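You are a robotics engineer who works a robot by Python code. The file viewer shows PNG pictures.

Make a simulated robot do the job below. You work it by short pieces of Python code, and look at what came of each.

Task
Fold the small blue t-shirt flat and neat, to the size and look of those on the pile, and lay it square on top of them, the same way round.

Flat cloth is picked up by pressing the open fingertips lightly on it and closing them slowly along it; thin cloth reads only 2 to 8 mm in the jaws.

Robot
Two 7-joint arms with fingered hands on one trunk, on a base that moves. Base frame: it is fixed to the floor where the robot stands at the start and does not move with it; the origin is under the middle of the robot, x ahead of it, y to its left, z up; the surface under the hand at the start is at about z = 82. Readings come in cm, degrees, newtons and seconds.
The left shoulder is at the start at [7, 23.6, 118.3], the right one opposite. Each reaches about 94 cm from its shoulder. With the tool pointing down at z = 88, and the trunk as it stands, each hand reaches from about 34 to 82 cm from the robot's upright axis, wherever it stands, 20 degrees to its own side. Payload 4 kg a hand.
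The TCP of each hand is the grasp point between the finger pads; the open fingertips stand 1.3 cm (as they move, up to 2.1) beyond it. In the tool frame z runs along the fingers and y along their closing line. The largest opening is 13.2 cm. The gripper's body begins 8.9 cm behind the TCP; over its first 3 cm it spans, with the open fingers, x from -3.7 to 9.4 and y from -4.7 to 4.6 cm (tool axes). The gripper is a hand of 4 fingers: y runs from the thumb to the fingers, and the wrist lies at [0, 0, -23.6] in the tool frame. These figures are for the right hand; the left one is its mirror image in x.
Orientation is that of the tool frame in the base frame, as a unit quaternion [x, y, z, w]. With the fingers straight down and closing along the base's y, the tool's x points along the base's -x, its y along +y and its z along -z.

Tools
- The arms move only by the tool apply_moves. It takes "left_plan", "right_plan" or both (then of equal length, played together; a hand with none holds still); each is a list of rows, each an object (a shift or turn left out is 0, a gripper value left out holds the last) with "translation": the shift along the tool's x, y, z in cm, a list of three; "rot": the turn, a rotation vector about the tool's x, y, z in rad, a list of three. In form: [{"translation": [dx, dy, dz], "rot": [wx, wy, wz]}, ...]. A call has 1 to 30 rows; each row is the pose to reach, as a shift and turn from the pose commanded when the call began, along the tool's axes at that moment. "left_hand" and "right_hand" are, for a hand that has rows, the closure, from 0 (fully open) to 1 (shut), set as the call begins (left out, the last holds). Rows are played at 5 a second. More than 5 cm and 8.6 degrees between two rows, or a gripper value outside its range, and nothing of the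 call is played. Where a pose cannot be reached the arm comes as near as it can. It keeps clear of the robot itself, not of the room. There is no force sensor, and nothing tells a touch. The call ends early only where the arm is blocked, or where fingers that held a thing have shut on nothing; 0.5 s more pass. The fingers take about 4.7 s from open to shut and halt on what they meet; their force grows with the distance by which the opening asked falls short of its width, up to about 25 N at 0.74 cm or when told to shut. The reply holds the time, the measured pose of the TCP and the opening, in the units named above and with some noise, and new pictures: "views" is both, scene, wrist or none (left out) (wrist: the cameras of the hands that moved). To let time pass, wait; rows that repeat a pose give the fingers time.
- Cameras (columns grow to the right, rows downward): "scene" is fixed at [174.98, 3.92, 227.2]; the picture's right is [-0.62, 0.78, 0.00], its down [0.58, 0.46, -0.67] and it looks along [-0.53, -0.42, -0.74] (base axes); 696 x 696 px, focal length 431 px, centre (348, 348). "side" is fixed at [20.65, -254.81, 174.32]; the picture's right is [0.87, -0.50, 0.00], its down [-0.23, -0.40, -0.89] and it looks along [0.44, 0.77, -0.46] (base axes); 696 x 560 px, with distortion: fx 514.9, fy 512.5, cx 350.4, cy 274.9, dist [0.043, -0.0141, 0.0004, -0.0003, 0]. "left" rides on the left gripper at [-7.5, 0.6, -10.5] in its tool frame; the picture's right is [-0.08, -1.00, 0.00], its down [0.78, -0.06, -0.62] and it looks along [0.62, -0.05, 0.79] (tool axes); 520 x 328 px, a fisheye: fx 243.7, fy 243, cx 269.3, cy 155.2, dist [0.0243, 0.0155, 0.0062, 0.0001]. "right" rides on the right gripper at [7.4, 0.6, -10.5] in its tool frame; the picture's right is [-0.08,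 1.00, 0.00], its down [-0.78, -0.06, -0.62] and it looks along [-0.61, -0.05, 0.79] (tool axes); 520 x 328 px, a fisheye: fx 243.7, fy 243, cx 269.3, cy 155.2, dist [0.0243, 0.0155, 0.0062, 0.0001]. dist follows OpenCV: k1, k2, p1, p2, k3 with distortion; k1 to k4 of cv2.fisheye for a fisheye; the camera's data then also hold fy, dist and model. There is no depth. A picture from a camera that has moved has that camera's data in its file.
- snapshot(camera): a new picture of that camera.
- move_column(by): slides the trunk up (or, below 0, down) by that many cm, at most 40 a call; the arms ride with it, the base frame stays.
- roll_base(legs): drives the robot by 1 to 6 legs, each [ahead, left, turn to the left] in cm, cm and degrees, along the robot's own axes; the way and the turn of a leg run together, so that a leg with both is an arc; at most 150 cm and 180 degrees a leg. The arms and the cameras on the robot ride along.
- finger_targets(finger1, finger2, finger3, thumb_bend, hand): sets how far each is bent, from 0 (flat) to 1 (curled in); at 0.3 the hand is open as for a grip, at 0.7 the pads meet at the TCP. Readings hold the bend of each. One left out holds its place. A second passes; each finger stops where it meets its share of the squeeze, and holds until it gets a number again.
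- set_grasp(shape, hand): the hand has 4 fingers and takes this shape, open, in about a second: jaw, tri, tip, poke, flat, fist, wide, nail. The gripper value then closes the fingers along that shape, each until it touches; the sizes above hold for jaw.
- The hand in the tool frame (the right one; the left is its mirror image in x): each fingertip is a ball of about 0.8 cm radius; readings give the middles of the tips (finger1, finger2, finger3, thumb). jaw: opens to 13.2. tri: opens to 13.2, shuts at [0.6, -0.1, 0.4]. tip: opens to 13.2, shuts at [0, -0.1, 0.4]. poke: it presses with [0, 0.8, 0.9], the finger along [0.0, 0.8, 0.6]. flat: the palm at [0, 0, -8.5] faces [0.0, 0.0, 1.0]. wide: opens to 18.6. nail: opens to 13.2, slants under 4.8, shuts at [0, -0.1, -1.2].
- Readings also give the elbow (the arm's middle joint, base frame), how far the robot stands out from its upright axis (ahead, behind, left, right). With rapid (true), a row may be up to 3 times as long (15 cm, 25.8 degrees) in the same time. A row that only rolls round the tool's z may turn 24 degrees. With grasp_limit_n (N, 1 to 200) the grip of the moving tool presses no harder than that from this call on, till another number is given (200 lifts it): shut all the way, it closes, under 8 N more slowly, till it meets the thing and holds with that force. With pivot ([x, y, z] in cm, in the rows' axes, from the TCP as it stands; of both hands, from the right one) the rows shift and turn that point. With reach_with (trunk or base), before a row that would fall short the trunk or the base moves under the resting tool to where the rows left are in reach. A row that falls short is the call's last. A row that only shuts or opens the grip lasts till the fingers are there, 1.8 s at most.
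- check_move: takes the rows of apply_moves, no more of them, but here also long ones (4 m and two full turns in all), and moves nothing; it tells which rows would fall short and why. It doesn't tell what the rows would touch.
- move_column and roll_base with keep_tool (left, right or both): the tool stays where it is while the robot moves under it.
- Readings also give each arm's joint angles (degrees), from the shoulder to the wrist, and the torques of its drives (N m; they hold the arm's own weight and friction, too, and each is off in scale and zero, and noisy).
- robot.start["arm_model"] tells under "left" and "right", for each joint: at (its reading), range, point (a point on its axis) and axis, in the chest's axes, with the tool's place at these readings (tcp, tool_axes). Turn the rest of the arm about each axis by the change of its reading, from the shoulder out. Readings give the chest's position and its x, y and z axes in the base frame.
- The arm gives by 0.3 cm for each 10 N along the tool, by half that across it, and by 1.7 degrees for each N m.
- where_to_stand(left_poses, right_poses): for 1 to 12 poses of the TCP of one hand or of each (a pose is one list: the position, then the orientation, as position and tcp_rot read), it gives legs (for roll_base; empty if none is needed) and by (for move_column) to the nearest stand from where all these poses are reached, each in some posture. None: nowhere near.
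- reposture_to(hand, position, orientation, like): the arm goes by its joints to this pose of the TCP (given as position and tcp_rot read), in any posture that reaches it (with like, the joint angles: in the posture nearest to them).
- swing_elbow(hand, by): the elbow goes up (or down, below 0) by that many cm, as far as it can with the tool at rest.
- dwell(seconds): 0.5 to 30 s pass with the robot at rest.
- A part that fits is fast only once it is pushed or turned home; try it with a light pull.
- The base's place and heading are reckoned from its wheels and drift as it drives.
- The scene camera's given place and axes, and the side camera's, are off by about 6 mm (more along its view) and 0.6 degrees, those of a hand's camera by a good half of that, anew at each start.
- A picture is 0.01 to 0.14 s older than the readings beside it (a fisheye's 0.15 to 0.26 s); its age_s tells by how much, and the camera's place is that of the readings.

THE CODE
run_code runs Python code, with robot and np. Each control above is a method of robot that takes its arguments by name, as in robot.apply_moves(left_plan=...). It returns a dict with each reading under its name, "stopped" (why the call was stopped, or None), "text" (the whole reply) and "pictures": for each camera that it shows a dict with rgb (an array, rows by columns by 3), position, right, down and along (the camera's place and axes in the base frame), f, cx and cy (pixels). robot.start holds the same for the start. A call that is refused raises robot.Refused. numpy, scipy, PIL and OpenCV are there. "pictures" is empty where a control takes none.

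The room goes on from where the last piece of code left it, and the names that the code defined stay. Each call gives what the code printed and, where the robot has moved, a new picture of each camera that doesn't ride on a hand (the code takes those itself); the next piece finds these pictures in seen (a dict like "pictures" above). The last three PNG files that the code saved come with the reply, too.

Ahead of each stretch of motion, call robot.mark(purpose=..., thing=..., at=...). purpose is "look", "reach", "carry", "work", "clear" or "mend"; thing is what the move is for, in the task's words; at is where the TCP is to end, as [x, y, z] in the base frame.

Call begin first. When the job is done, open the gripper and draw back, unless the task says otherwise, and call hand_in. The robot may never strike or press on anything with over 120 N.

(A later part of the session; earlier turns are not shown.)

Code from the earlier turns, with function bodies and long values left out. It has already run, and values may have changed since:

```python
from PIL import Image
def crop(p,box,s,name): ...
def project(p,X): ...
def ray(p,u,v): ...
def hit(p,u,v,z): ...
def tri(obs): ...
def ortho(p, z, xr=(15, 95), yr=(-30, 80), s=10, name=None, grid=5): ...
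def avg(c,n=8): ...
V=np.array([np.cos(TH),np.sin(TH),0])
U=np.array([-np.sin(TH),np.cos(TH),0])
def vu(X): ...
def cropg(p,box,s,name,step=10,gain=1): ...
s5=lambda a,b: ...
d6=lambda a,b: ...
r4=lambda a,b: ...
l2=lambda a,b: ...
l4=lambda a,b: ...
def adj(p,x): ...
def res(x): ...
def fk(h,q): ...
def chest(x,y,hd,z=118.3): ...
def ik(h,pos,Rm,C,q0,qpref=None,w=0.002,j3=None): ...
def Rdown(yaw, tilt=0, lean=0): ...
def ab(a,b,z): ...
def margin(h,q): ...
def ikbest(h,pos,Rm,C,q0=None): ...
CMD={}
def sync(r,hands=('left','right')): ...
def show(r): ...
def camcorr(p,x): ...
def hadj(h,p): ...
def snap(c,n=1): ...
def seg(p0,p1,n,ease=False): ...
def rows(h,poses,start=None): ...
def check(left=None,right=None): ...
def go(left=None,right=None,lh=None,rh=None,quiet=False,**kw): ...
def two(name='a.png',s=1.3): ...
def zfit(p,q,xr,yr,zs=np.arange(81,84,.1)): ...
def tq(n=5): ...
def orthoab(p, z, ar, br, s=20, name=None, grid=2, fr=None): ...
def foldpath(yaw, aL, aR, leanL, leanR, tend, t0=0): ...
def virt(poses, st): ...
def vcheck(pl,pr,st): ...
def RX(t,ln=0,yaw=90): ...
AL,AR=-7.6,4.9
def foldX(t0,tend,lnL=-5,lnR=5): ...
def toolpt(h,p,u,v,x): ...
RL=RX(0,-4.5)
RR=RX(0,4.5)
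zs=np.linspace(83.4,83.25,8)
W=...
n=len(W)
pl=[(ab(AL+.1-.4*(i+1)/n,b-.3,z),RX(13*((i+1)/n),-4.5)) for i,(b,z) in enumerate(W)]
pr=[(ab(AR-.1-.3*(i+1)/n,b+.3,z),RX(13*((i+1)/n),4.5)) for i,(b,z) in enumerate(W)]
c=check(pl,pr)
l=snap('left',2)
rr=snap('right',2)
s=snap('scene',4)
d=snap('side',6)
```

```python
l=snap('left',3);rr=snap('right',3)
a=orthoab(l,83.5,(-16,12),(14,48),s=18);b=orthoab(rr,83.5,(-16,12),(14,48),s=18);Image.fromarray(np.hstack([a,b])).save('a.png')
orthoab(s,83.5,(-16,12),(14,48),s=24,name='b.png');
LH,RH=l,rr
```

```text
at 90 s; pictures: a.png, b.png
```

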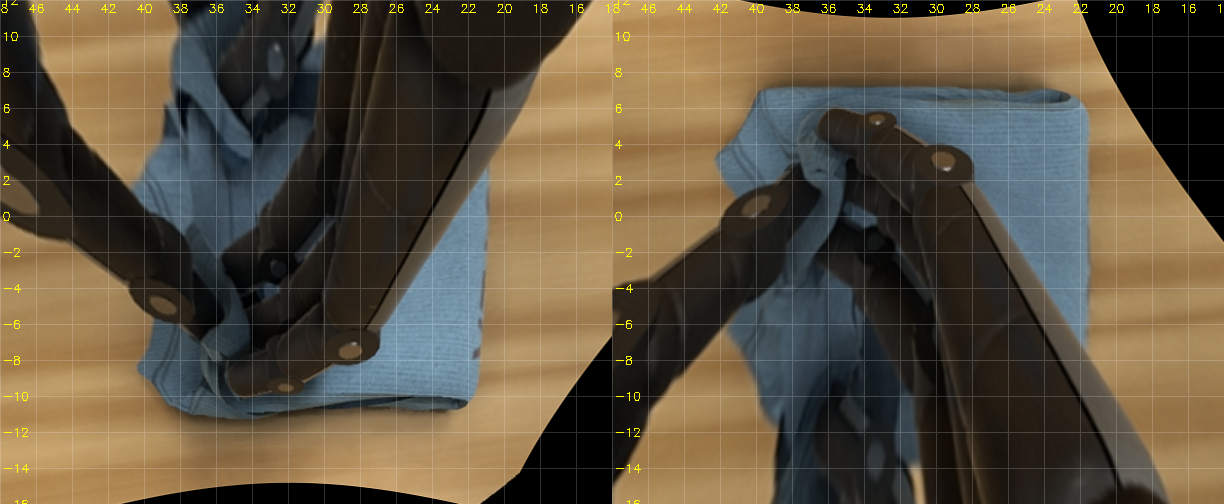

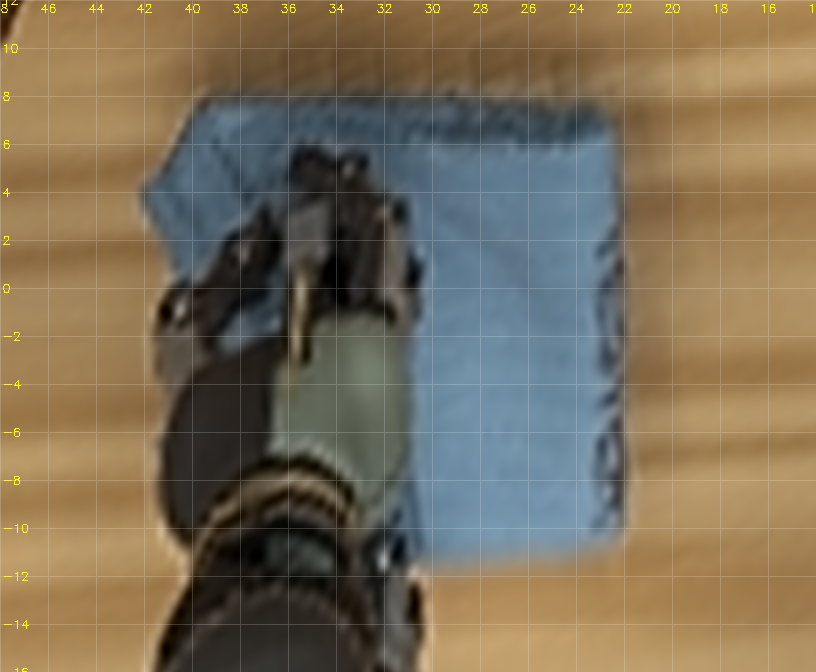

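```python
robot.mark(purpose='work',thing='small blue t-shirt',at=[round(v,1) for v in ab(AL-.3,31,86.3)])
W=[(33.7,87.3,13),(32.4,89,12),(30.6,90.8,11),(28.8,92.1,10),(28,92.3,9),(28.6,91.3,9),(29.7,89.6,9),(30.6,88,9),(31.2,86.9,9),(31.4,86.3,9)]
pl=[(ab(AL-.3,b-.3,z),RX(t,-4.5)) for b,z,t in W]
pr=[(ab(AR-.3,b+.3,z),RX(t,4.5)) for b,z,t in W]
c=check(pl,pr)
assert 'every row is in reach' in c['text']
r=go(pl,pr)
l=snap('left',2);rr=snap('right',2);s=snap('scene',4)
a=orthoab(l,83.5,(-16,12),(14,48),s=18);b=orthoab(rr,83.5,(-16,12),(14,48),s=18);Image.fromarray(np.hstack([a,b])).save('a.png')
orthoab(s,83.5,(-16,12),(14,48),s=24,name='b.png');
crop(rr,(0,0,520,328),2.3,'c.png')
```

```text
every row is in reach
left fingertips at the last pose, as now bent (base frame): [[38.8, 12.2, 85.8], [41.2, 12.2, 85.8], [43.2, 13.5, 86.1], [40.7, 14.4, 86.4]]
right fingertips at the last pose, as now bent (base frame): [[55.2, 16.8, 85.8], [53.2, 15.5, 85.8], [50.8, 15.8, 86.2], [52.7, 17.7, 86.3]]
left err [-0.08 -0.02  0.11] [ 0.2   0.2  -0.13]
right err [-0.11 -0.04  0.26] [ 0.16 -0.04  0.2 ]
t 92.4 stopped None base [7.81, -6.15, 7.4] chest [8.21, -6.17, 135.16]
left [40.97, 12.99, 86.41] open 0.16 q [89.8, 17.7, -128.4, 120.6, -66.4, -21.0, 105.9] elbow vu [ 51.72  13.88 133.08]
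   tips [[-2.39, 0.3, 0.44], [-0.04, 0.88, 0.47], [2.27, -0.03, 0.47], [0.01, -1.34, 0.33]] bend [0.72, 0.7, 0.73, 0.67] tq [14.94, 0.66, 6.31, 3.93, -0.05, 0.18, 0.22]
right [53.03, 16.24, 86.56] open 0.0 q [84.4, -15.4, -120.5, 62.0, -53.5, 14.4, -102.2] elbow vu [ 41.26 -28.38 130.4 ]
   tips [[2.3, 0.02, 0.48], [0.0, 0.96, 0.57], [-2.4, -0.02, 0.49], [0.01, -1.44, 0.38]] bend [0.73, 0.69, 0.73, 0.68] tq [27.61, 0.62, 4.82, -2.21, 0.08, -0.27, 0.16]
at 92 s; pictures: scene, side, a.png, b.png, c.png
```

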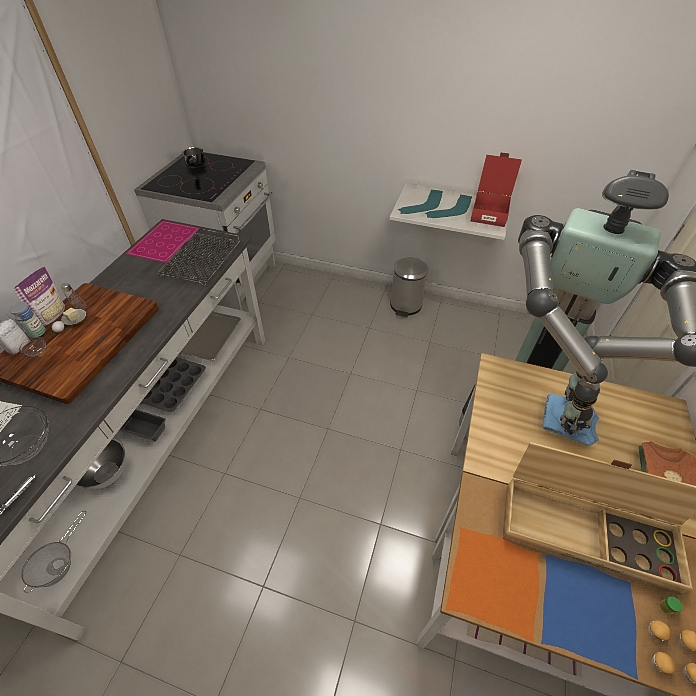

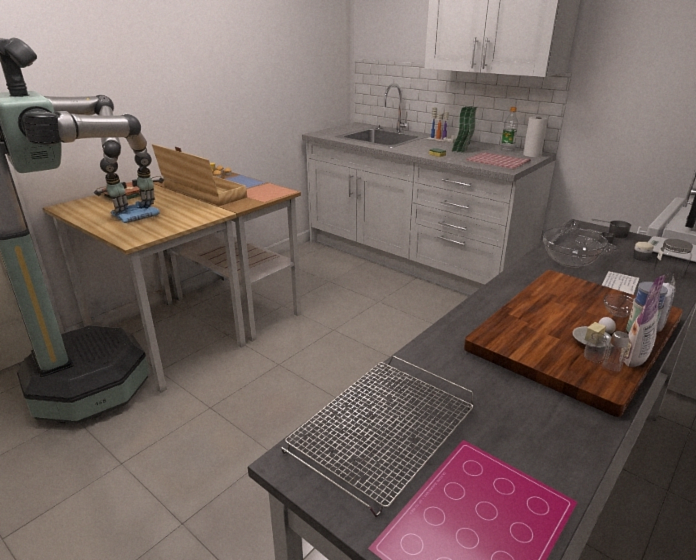

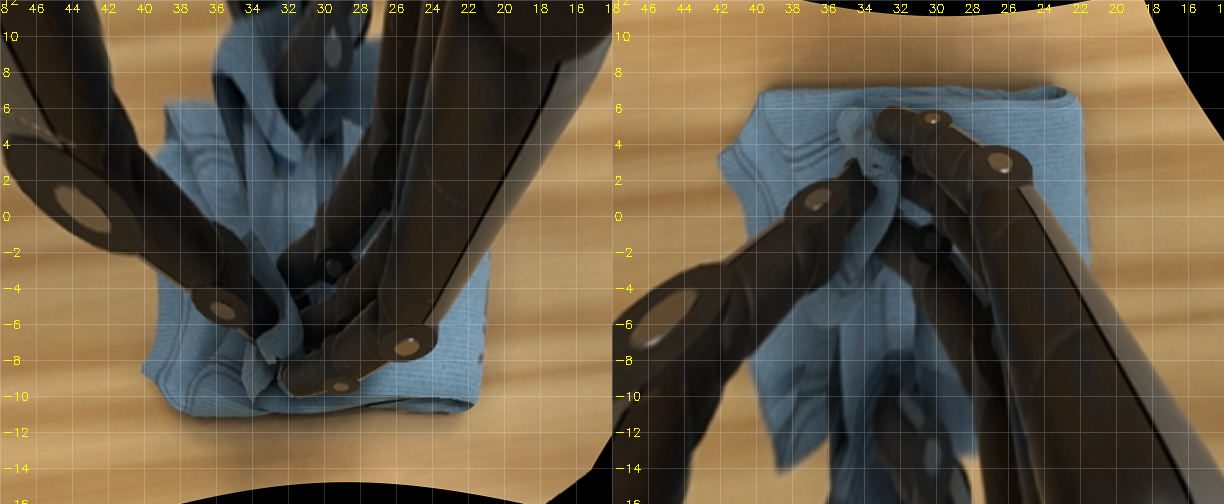

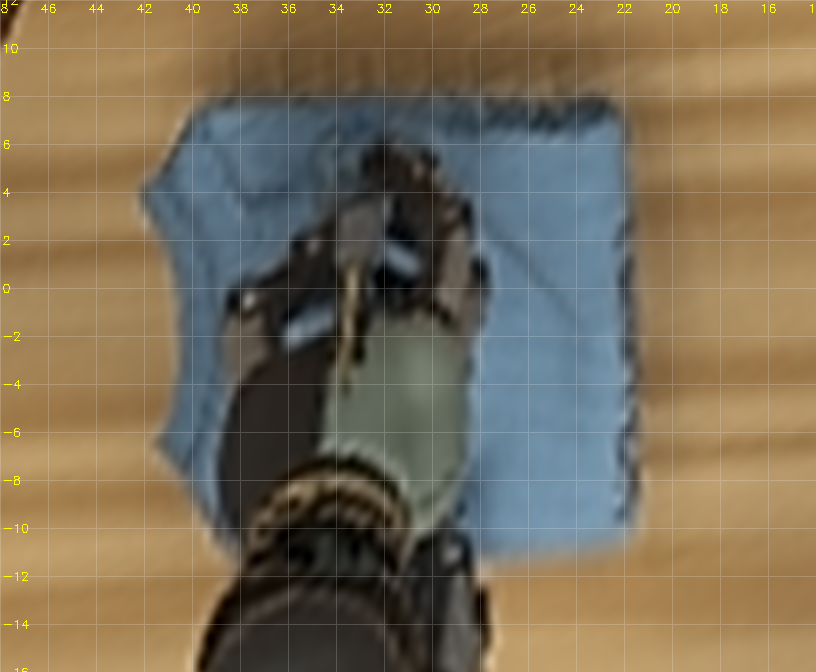

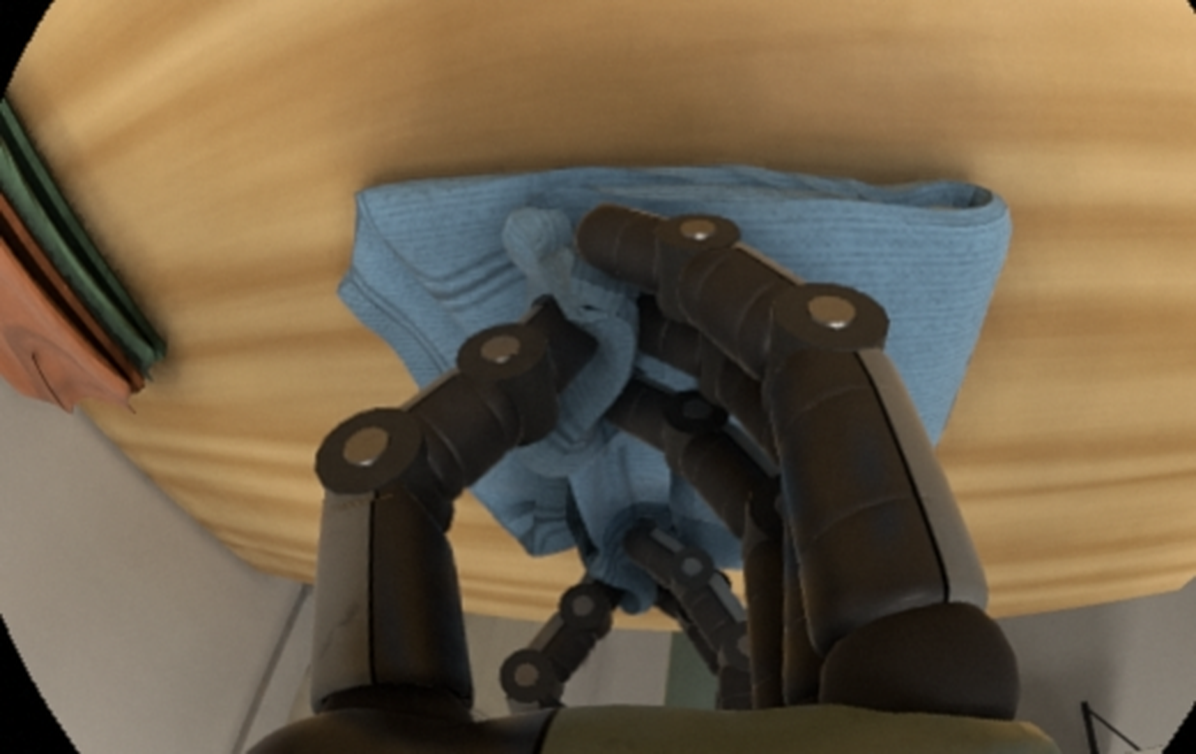

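```python
W=[(30.8,87.5,9),(29.3,89.8,8),(27,92.3,6),(24,94.5,4),(21,95.8,2),(18.7,96,0),(18,95.7,0),(19.3,95,0),(21.8,93.6,1),(24.5,91.8,3),(27,89.9,5),(29,88.2,7),(30.4,87,8),(31.0,86.4,9)]
pl=[(ab(AL-.3,b-.4,z),RX(t,-4.5)) for b,z,t in W]
pr=[(ab(AR-.3,b+.4,z),RX(t,4.5)) for b,z,t in W]
c=check(pl,pr)
assert 'every row is in reach' in c['text']
r=go(pl,pr)
l=snap('left',2);rr=snap('right',2);s=snap('scene',4)
a=orthoab(l,83.5,(-16,12),(14,48),s=18);b=orthoab(rr,83.5,(-16,12),(14,48),s=18);Image.fromarray(np.hstack([a,b])).save('a.png')
orthoab(s,83.5,(-16,12),(14,48),s=24,name='b.png');
crop(rr,(0,0,520,328),2.3,'c.png')
```

```text
every row is in reach
left fingertips at the last pose, as now bent (base frame): [[38.9, 11.8, 85.9], [41.3, 11.7, 85.9], [43.3, 13.0, 86.2], [40.8, 13.9, 86.5]]
right fingertips at the last pose, as now bent (base frame): [[55.3, 16.5, 85.9], [53.2, 15.2, 85.9], [50.8, 15.5, 86.3], [52.8, 17.4, 86.4]]
left err [-0.12 -0.03  0.16] [-0.01 -0.05 -0.16]
right err [-0.09 -0.06  0.26] [0.02 0.07 0.09]
t 95.7 stopped None base [7.81, -6.15, 7.4] chest [8.2, -6.16, 135.36]
left [41.04, 12.5, 86.56] open 0.16 q [89.6, 17.0, -128.2, 120.3, -66.4, -20.8, 106.3] elbow vu [ 51.76  13.43 133.2 ]
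   tips [[-2.39, 0.3, 0.44], [-0.04, 0.88, 0.47], [2.27, -0.03, 0.47], [0.01, -1.34, 0.33]] bend [0.72, 0.69, 0.73, 0.67] tq [14.74, 0.43, 6.58, 3.84, -0.07, 0.25, 0.23]
right [53.11, 15.92, 86.66] open 0.0 q [84.3, -14.9, -120.2, 62.3, -53.8, 14.2, -102.4] elbow vu [ 41.24 -28.67 130.5 ]
   tips [[2.3, 0.02, 0.48], [0.0, 0.96, 0.57], [-2.4, -0.02, 0.49], [0.01, -1.44, 0.38]] bend [0.73, 0.69, 0.73, 0.68] tq [28.1, 0.15, 4.9, -2.33, 0.13, -0.18, 0.15]
at 96 s; pictures: scene, side, a.png, b.png, c.png
```

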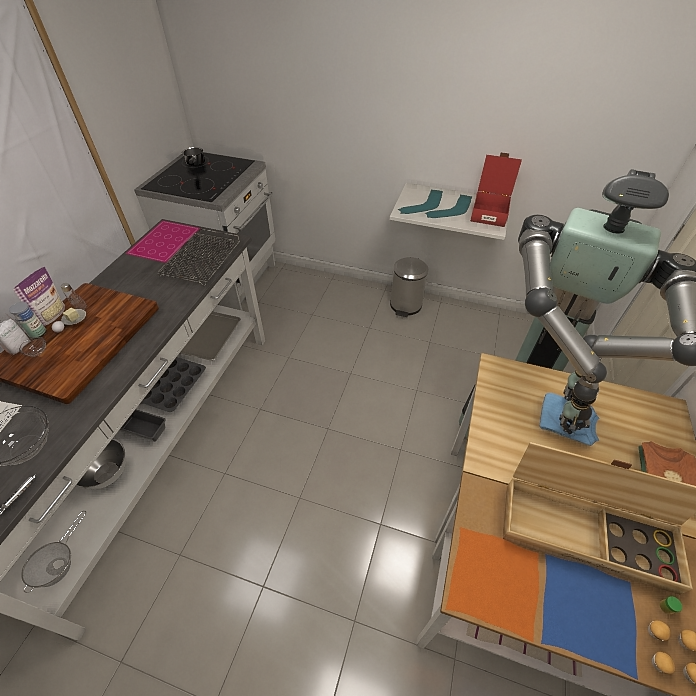

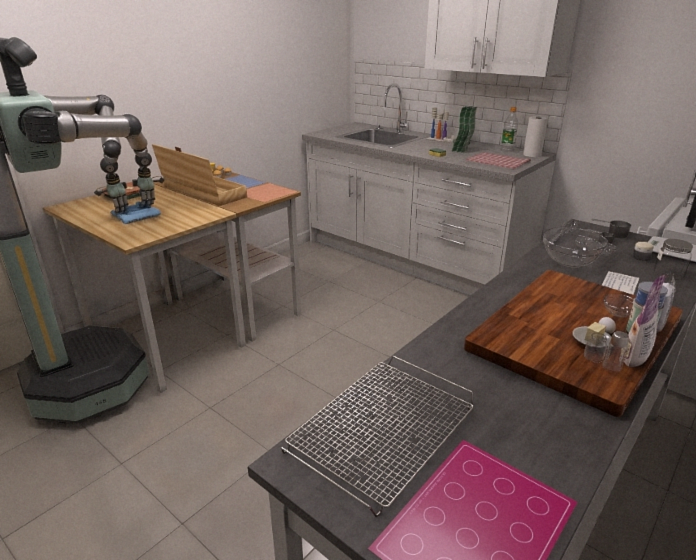

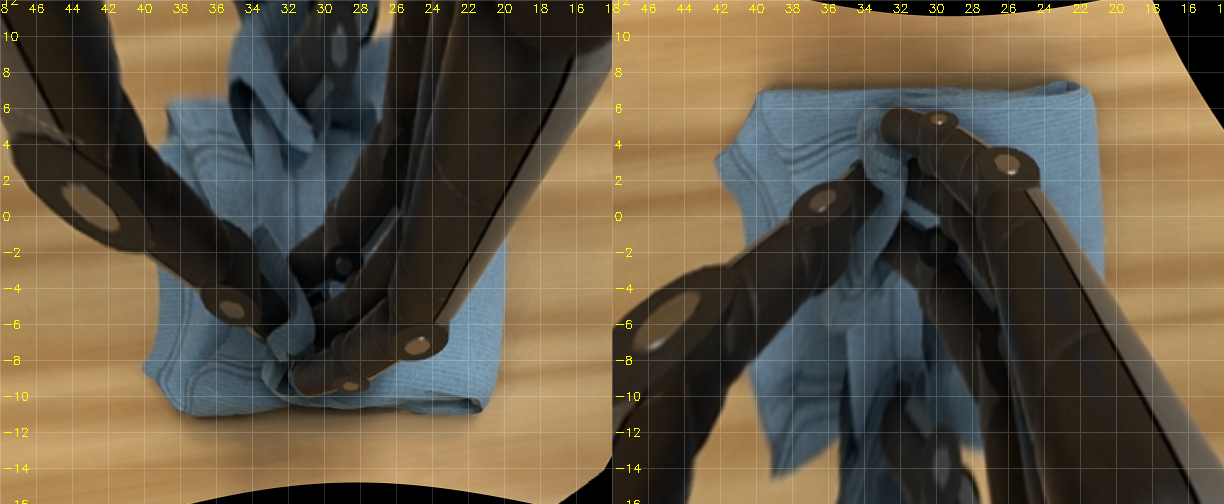

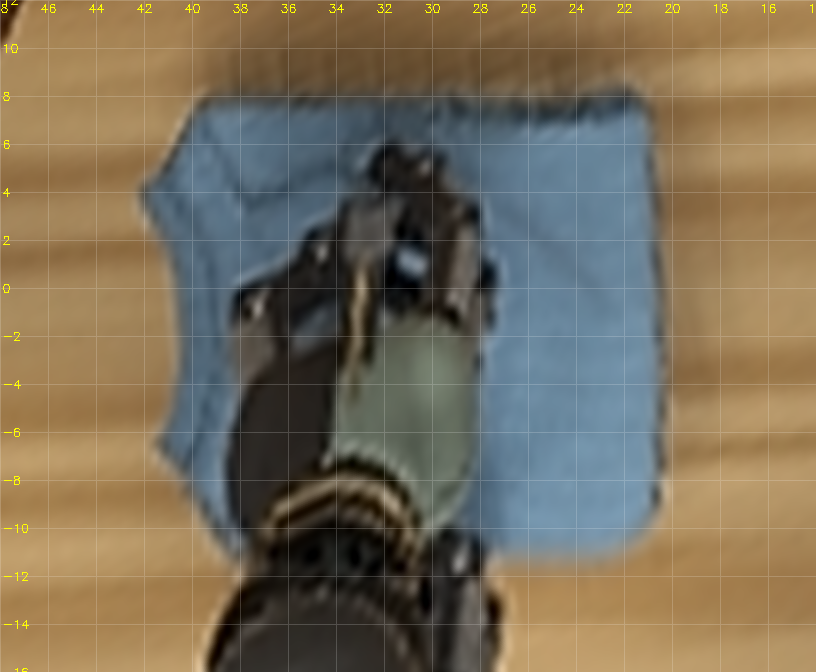

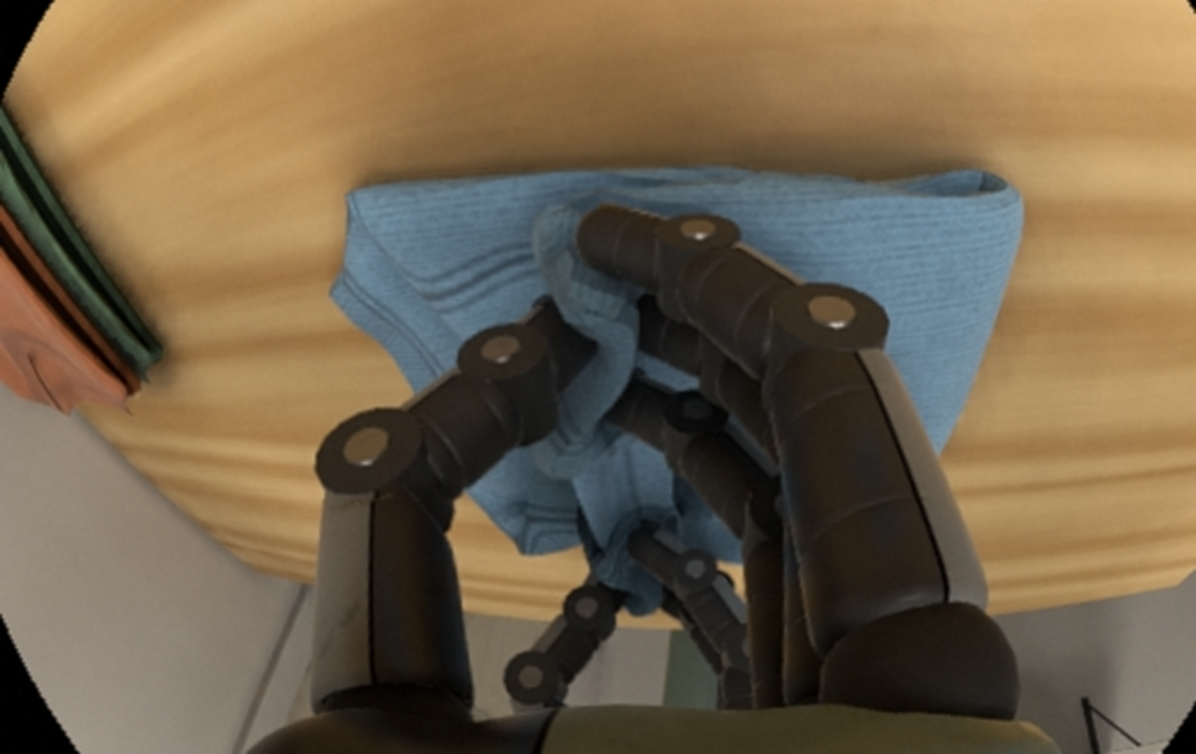

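```python
robot.mark(purpose='clear',thing='small blue t-shirt',at=[round(v,1) for v in ab(AL,40,93)])
W=[(31.0,86.5,9),(31.2,86.6,9.5),(31.8,86.7,10.5),(32.8,86.8,12),(34.2,86.9,15),(35.8,87.0,18),(37.4,87.1,21),(39,87.2,24),(40.4,87.5,26),(41.2,88.6,27),(41,90.8,27),(40,93,26)]
pl=[(ab(AL-.3,b-.4,z),RX(t,-4.5)) for b,z,t in W]
pr=[(ab(AR-.3,b+.4,z),RX(t,4.5)) for b,z,t in W]
c=check(pl,pr)
assert 'every row is in reach' in c['text']
r=go(pl,pr,0.75,0.75)
l=snap('left',2);rr=snap('right',2);s=snap('scene',4)
crop(l,(0,0,520,328),2.3,'a.png');crop(rr,(0,0,520,328),2.3,'b.png')
d=snap('side',6);cropg(d,(90,175,200,245),10,'c.png')
```

```text
every row is in reach
left fingertips at the last pose, as now bent (base frame): [[37.0, 20.7, 92.5], [39.3, 20.7, 92.3], [41.4, 22.0, 92.9], [38.8, 22.6, 93.5]]
right fingertips at the last pose, as now bent (base frame): [[53.3, 25.4, 92.6], [51.2, 24.2, 92.3], [48.9, 24.5, 93.0], [50.9, 26.1, 93.5]]
left err [-0.17 -0.05  0.11] [ 0.17 -0.07 -0.21]
right err [-0.04 -0.03  0.23] [ 0.34 -0.13  0.06]
t 98.7 stopped None base [7.81, -6.16, 7.4] chest [8.21, -6.13, 135.35]
left [39.06, 21.27, 93.11] open 3.43 q [101.5, 12.1, -134.7, 127.5, -74.9, -8.3, 116.3] elbow vu [ 51.44  10.77 139.99]
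   tips [[-2.27, 2.41, 0.47], [0.04, 2.53, 0.46], [2.33, 2.33, 0.44], [0.01, -2.66, 0.34]] bend [0.6, 0.6, 0.6, 0.59] tq [14.78, 0.17, 5.46, 2.24, -0.76, 0.14, 0.19]
right [51.23, 24.75, 93.23] open 3.33 q [84.7, -11.4, -110.6, 67.2, -45.0, 12.5, -100.6] elbow vu [ 41.52 -30.59 131.1 ]
   tips [[2.32, 2.49, 0.49], [-0.04, 2.46, 0.58], [-2.31, 2.45, 0.53], [0.0, -2.67, 0.39]] bend [0.6, 0.6, 0.6, 0.6] tq [26.7, -0.2, 6.28, -1.1, 0.4, 0.24, 0.07]
at 99 s; pictures: scene, side, a.png, b.png, c.png
```

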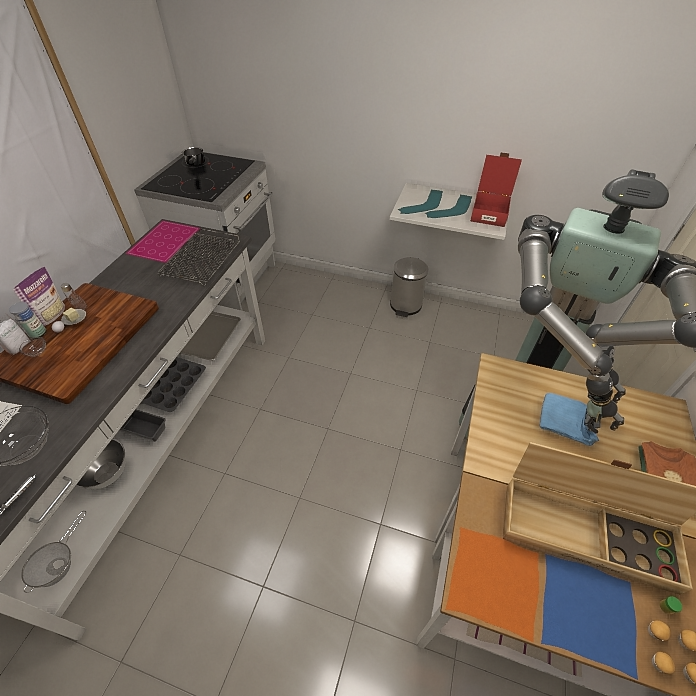

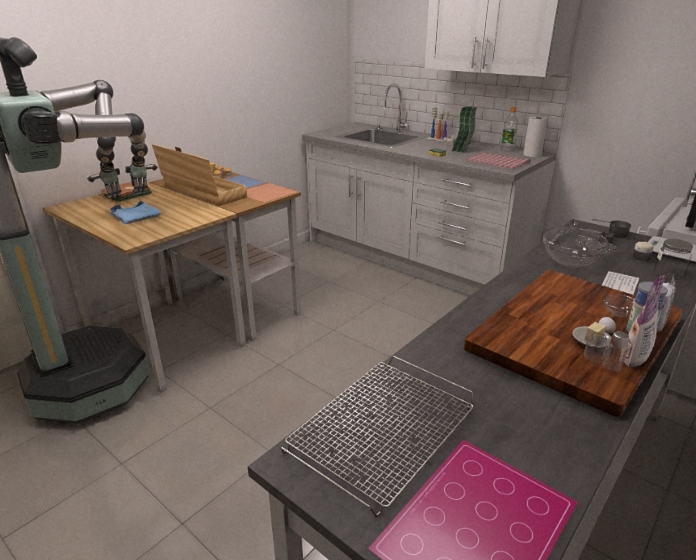

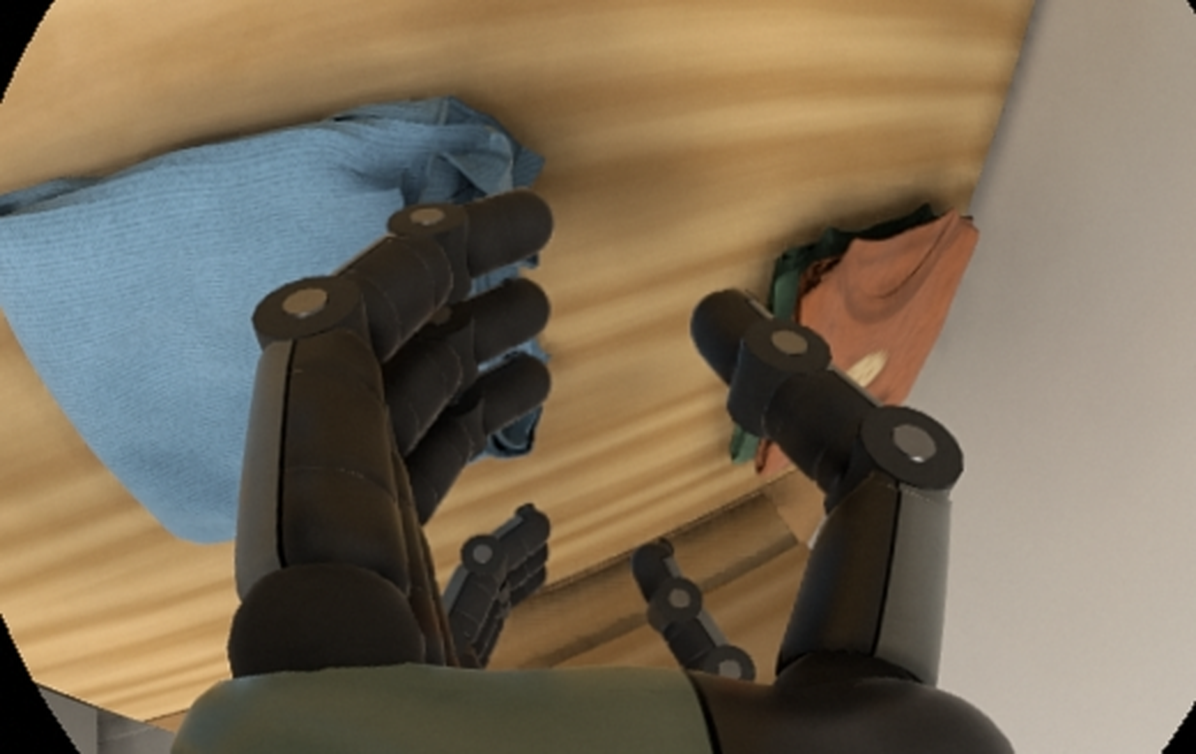

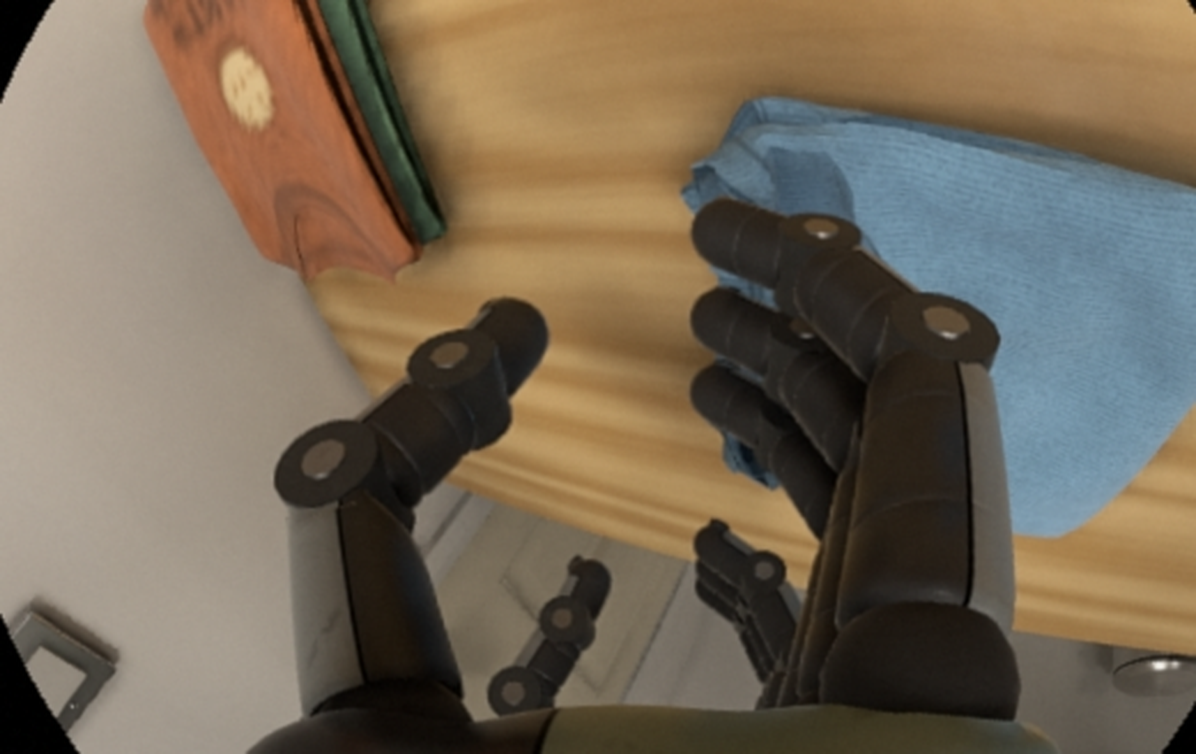

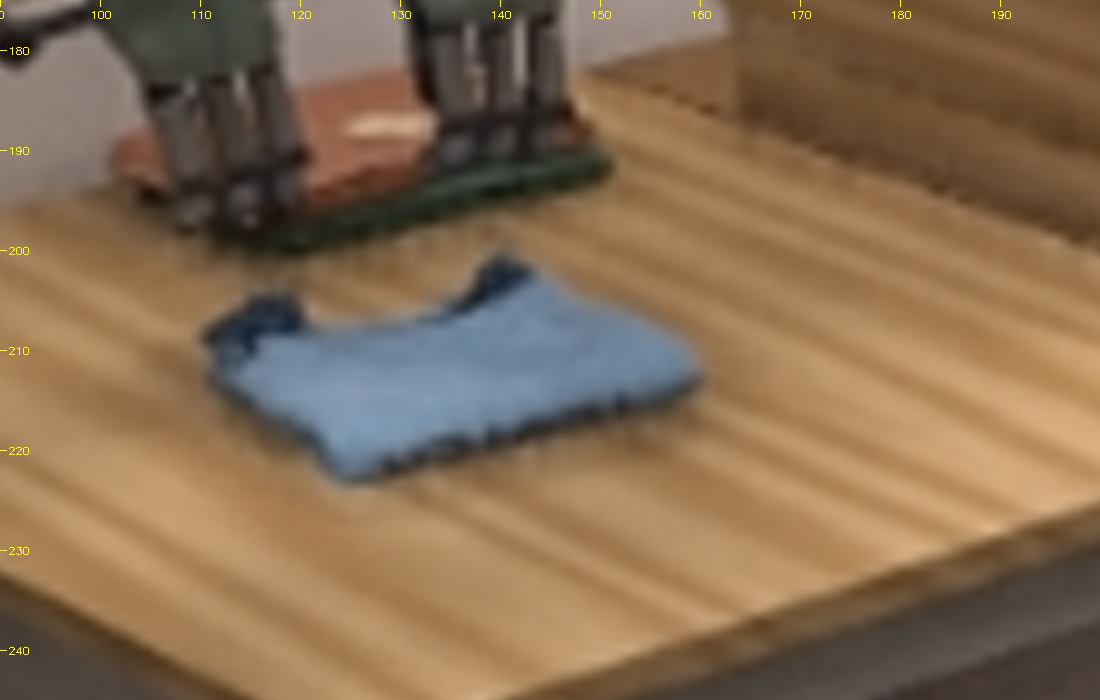

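```python
l=snap('left',4);rr=snap('right',4);s=snap('scene',8)
LP,RP=l,rr
a=Image.fromarray(l['rgb']).crop((130,30,260,130)).resize((780,600),Image.LANCZOS);b=Image.fromarray(rr['rgb']).crop((280,30,410,130)).resize((780,600),Image.LANCZOS)
Image.fromarray(np.hstack([a,b])).save('a.png')
orthoab(s,84,(-16,12),(14,48),s=24,name='b.png');
TF=(np.zeros(3),V,U)
a=orthoab(l,85.6,(46,78),(16,46),s=20,fr=TF);b=orthoab(rr,85.6,(46,78),(16,46),s=20,fr=TF);Image.fromarray(np.hstack([a,b])).save('c.png')
```

```text
at 99 s; pictures: a.png, b.png, c.png
```

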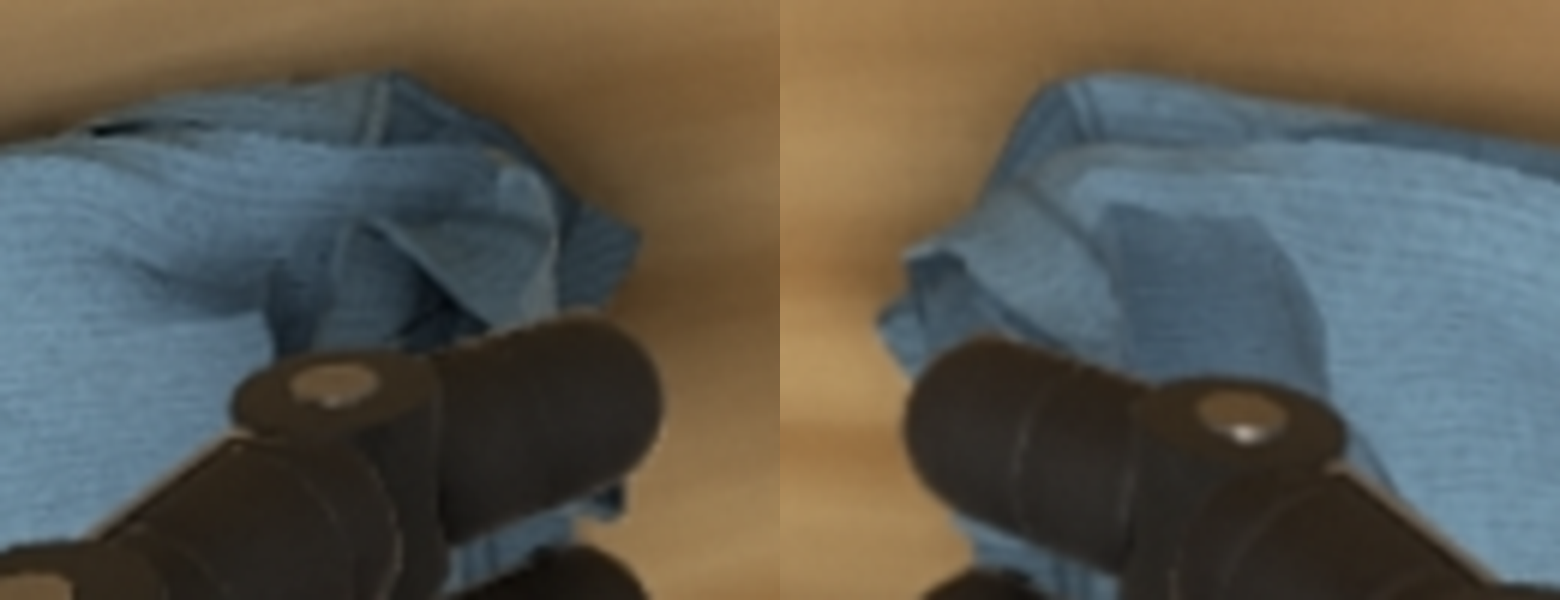

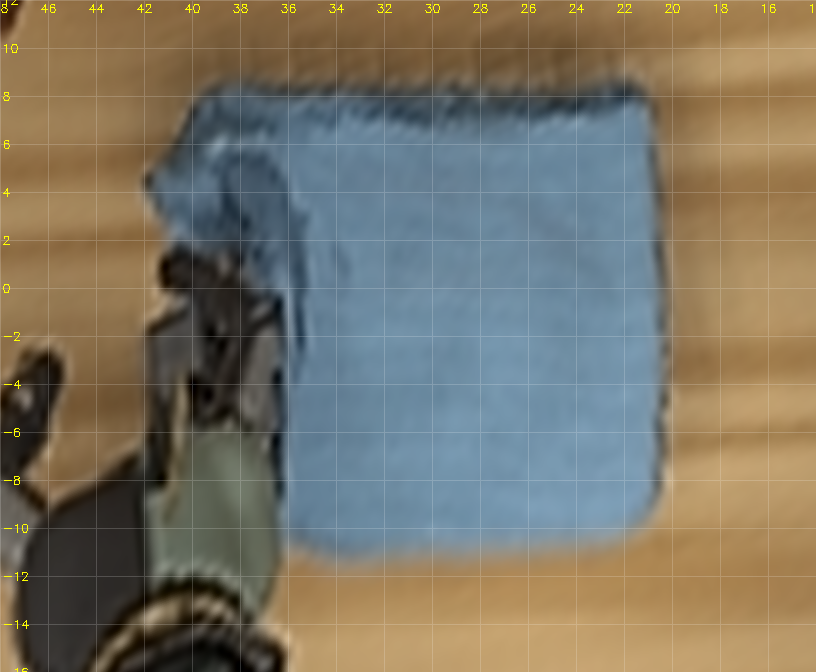

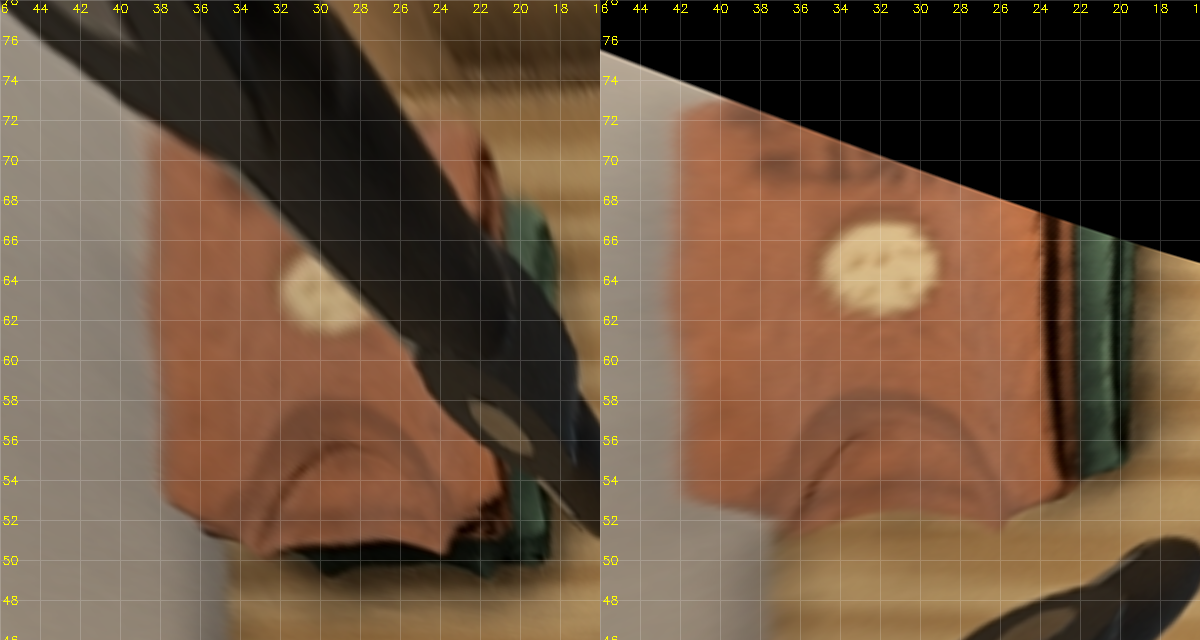

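```python
robot.mark(purpose='reach',thing='small blue t-shirt',at=[round(v,1) for v in ab(AL,33,86)])
pl=seg(CMD['left'],(ab(AL+.3,34.6,91),RX(9,-4.5)),5,True); pr=seg(CMD['right'],(ab(AR-.7,35.0,91),RX(9,4.5)),5,True)
c=check(pl,pr)
assert 'every row is in reach' in c['text']
r=go(pl,pr,0.6,0.6)
l=snap('left',3);rr=snap('right',3);s=snap('scene',4)
crop(l,(130,20,400,280),4,'a.png');crop(rr,(130,20,400,280),4,'b.png')
a=orthoab(l,84.5,(-14,10),(26,46),s=28);b=orthoab(rr,84.5,(-14,10),(26,46),s=28);Image.fromarray(np.hstack([a,b])).save('c.png')
```

```text
every row is in reach
left fingertips at the last pose, as now bent (base frame): [[39.1, 13.8, 90.1], [41.4, 14.2, 90.3], [43.6, 14.8, 90.5], [40.2, 19.1, 91.3]]
right fingertips at the last pose, as now bent (base frame): [[54.6, 17.5, 90.2], [52.4, 17.0, 90.3], [50.1, 16.6, 90.5], [51.4, 21.9, 91.2]]
left err [-0.15 -0.04  0.15] [-0.02  0.06 -0.15]
right err [-0.08 -0.04  0.3 ] [ 0.12  0.11 -0.26]
t 100.2 stopped None base [7.81, -6.15, 7.4] chest [8.19, -6.06, 135.29]
left [40.74, 16.52, 91.15] open 5.22 q [98.1, 24.3, -129.5, 128.6, -66.4, -17.8, 104.9] elbow vu [ 51.37  17.95 138.  ]
   tips [[-2.27, 3.44, 0.51], [0.0, 3.4, 0.53], [2.29, 3.47, 0.55], [-0.04, -3.52, 0.27]] bend [0.54, 0.54, 0.54, 0.54] tq [15.47, -0.37, 6.63, 3.15, -0.22, -0.13, 0.24]
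right [51.96, 19.37, 91.3] open 5.2 q [88.5, -18.7, -116.9, 61.4, -57.3, 17.0, -99.3] elbow vu [ 41.12 -26.3  133.12]
   tips [[2.33, 3.4, 0.44], [0.01, 3.46, 0.48], [-2.28, 3.39, 0.54], [0.06, -3.58, 0.4]] bend [0.54, 0.54, 0.54, 0.54] tq [27.83, 1.22, 4.96, -1.98, -0.19, 0.04, 0.11]
at 100 s; pictures: scene, side, a.png, b.png, c.png
```

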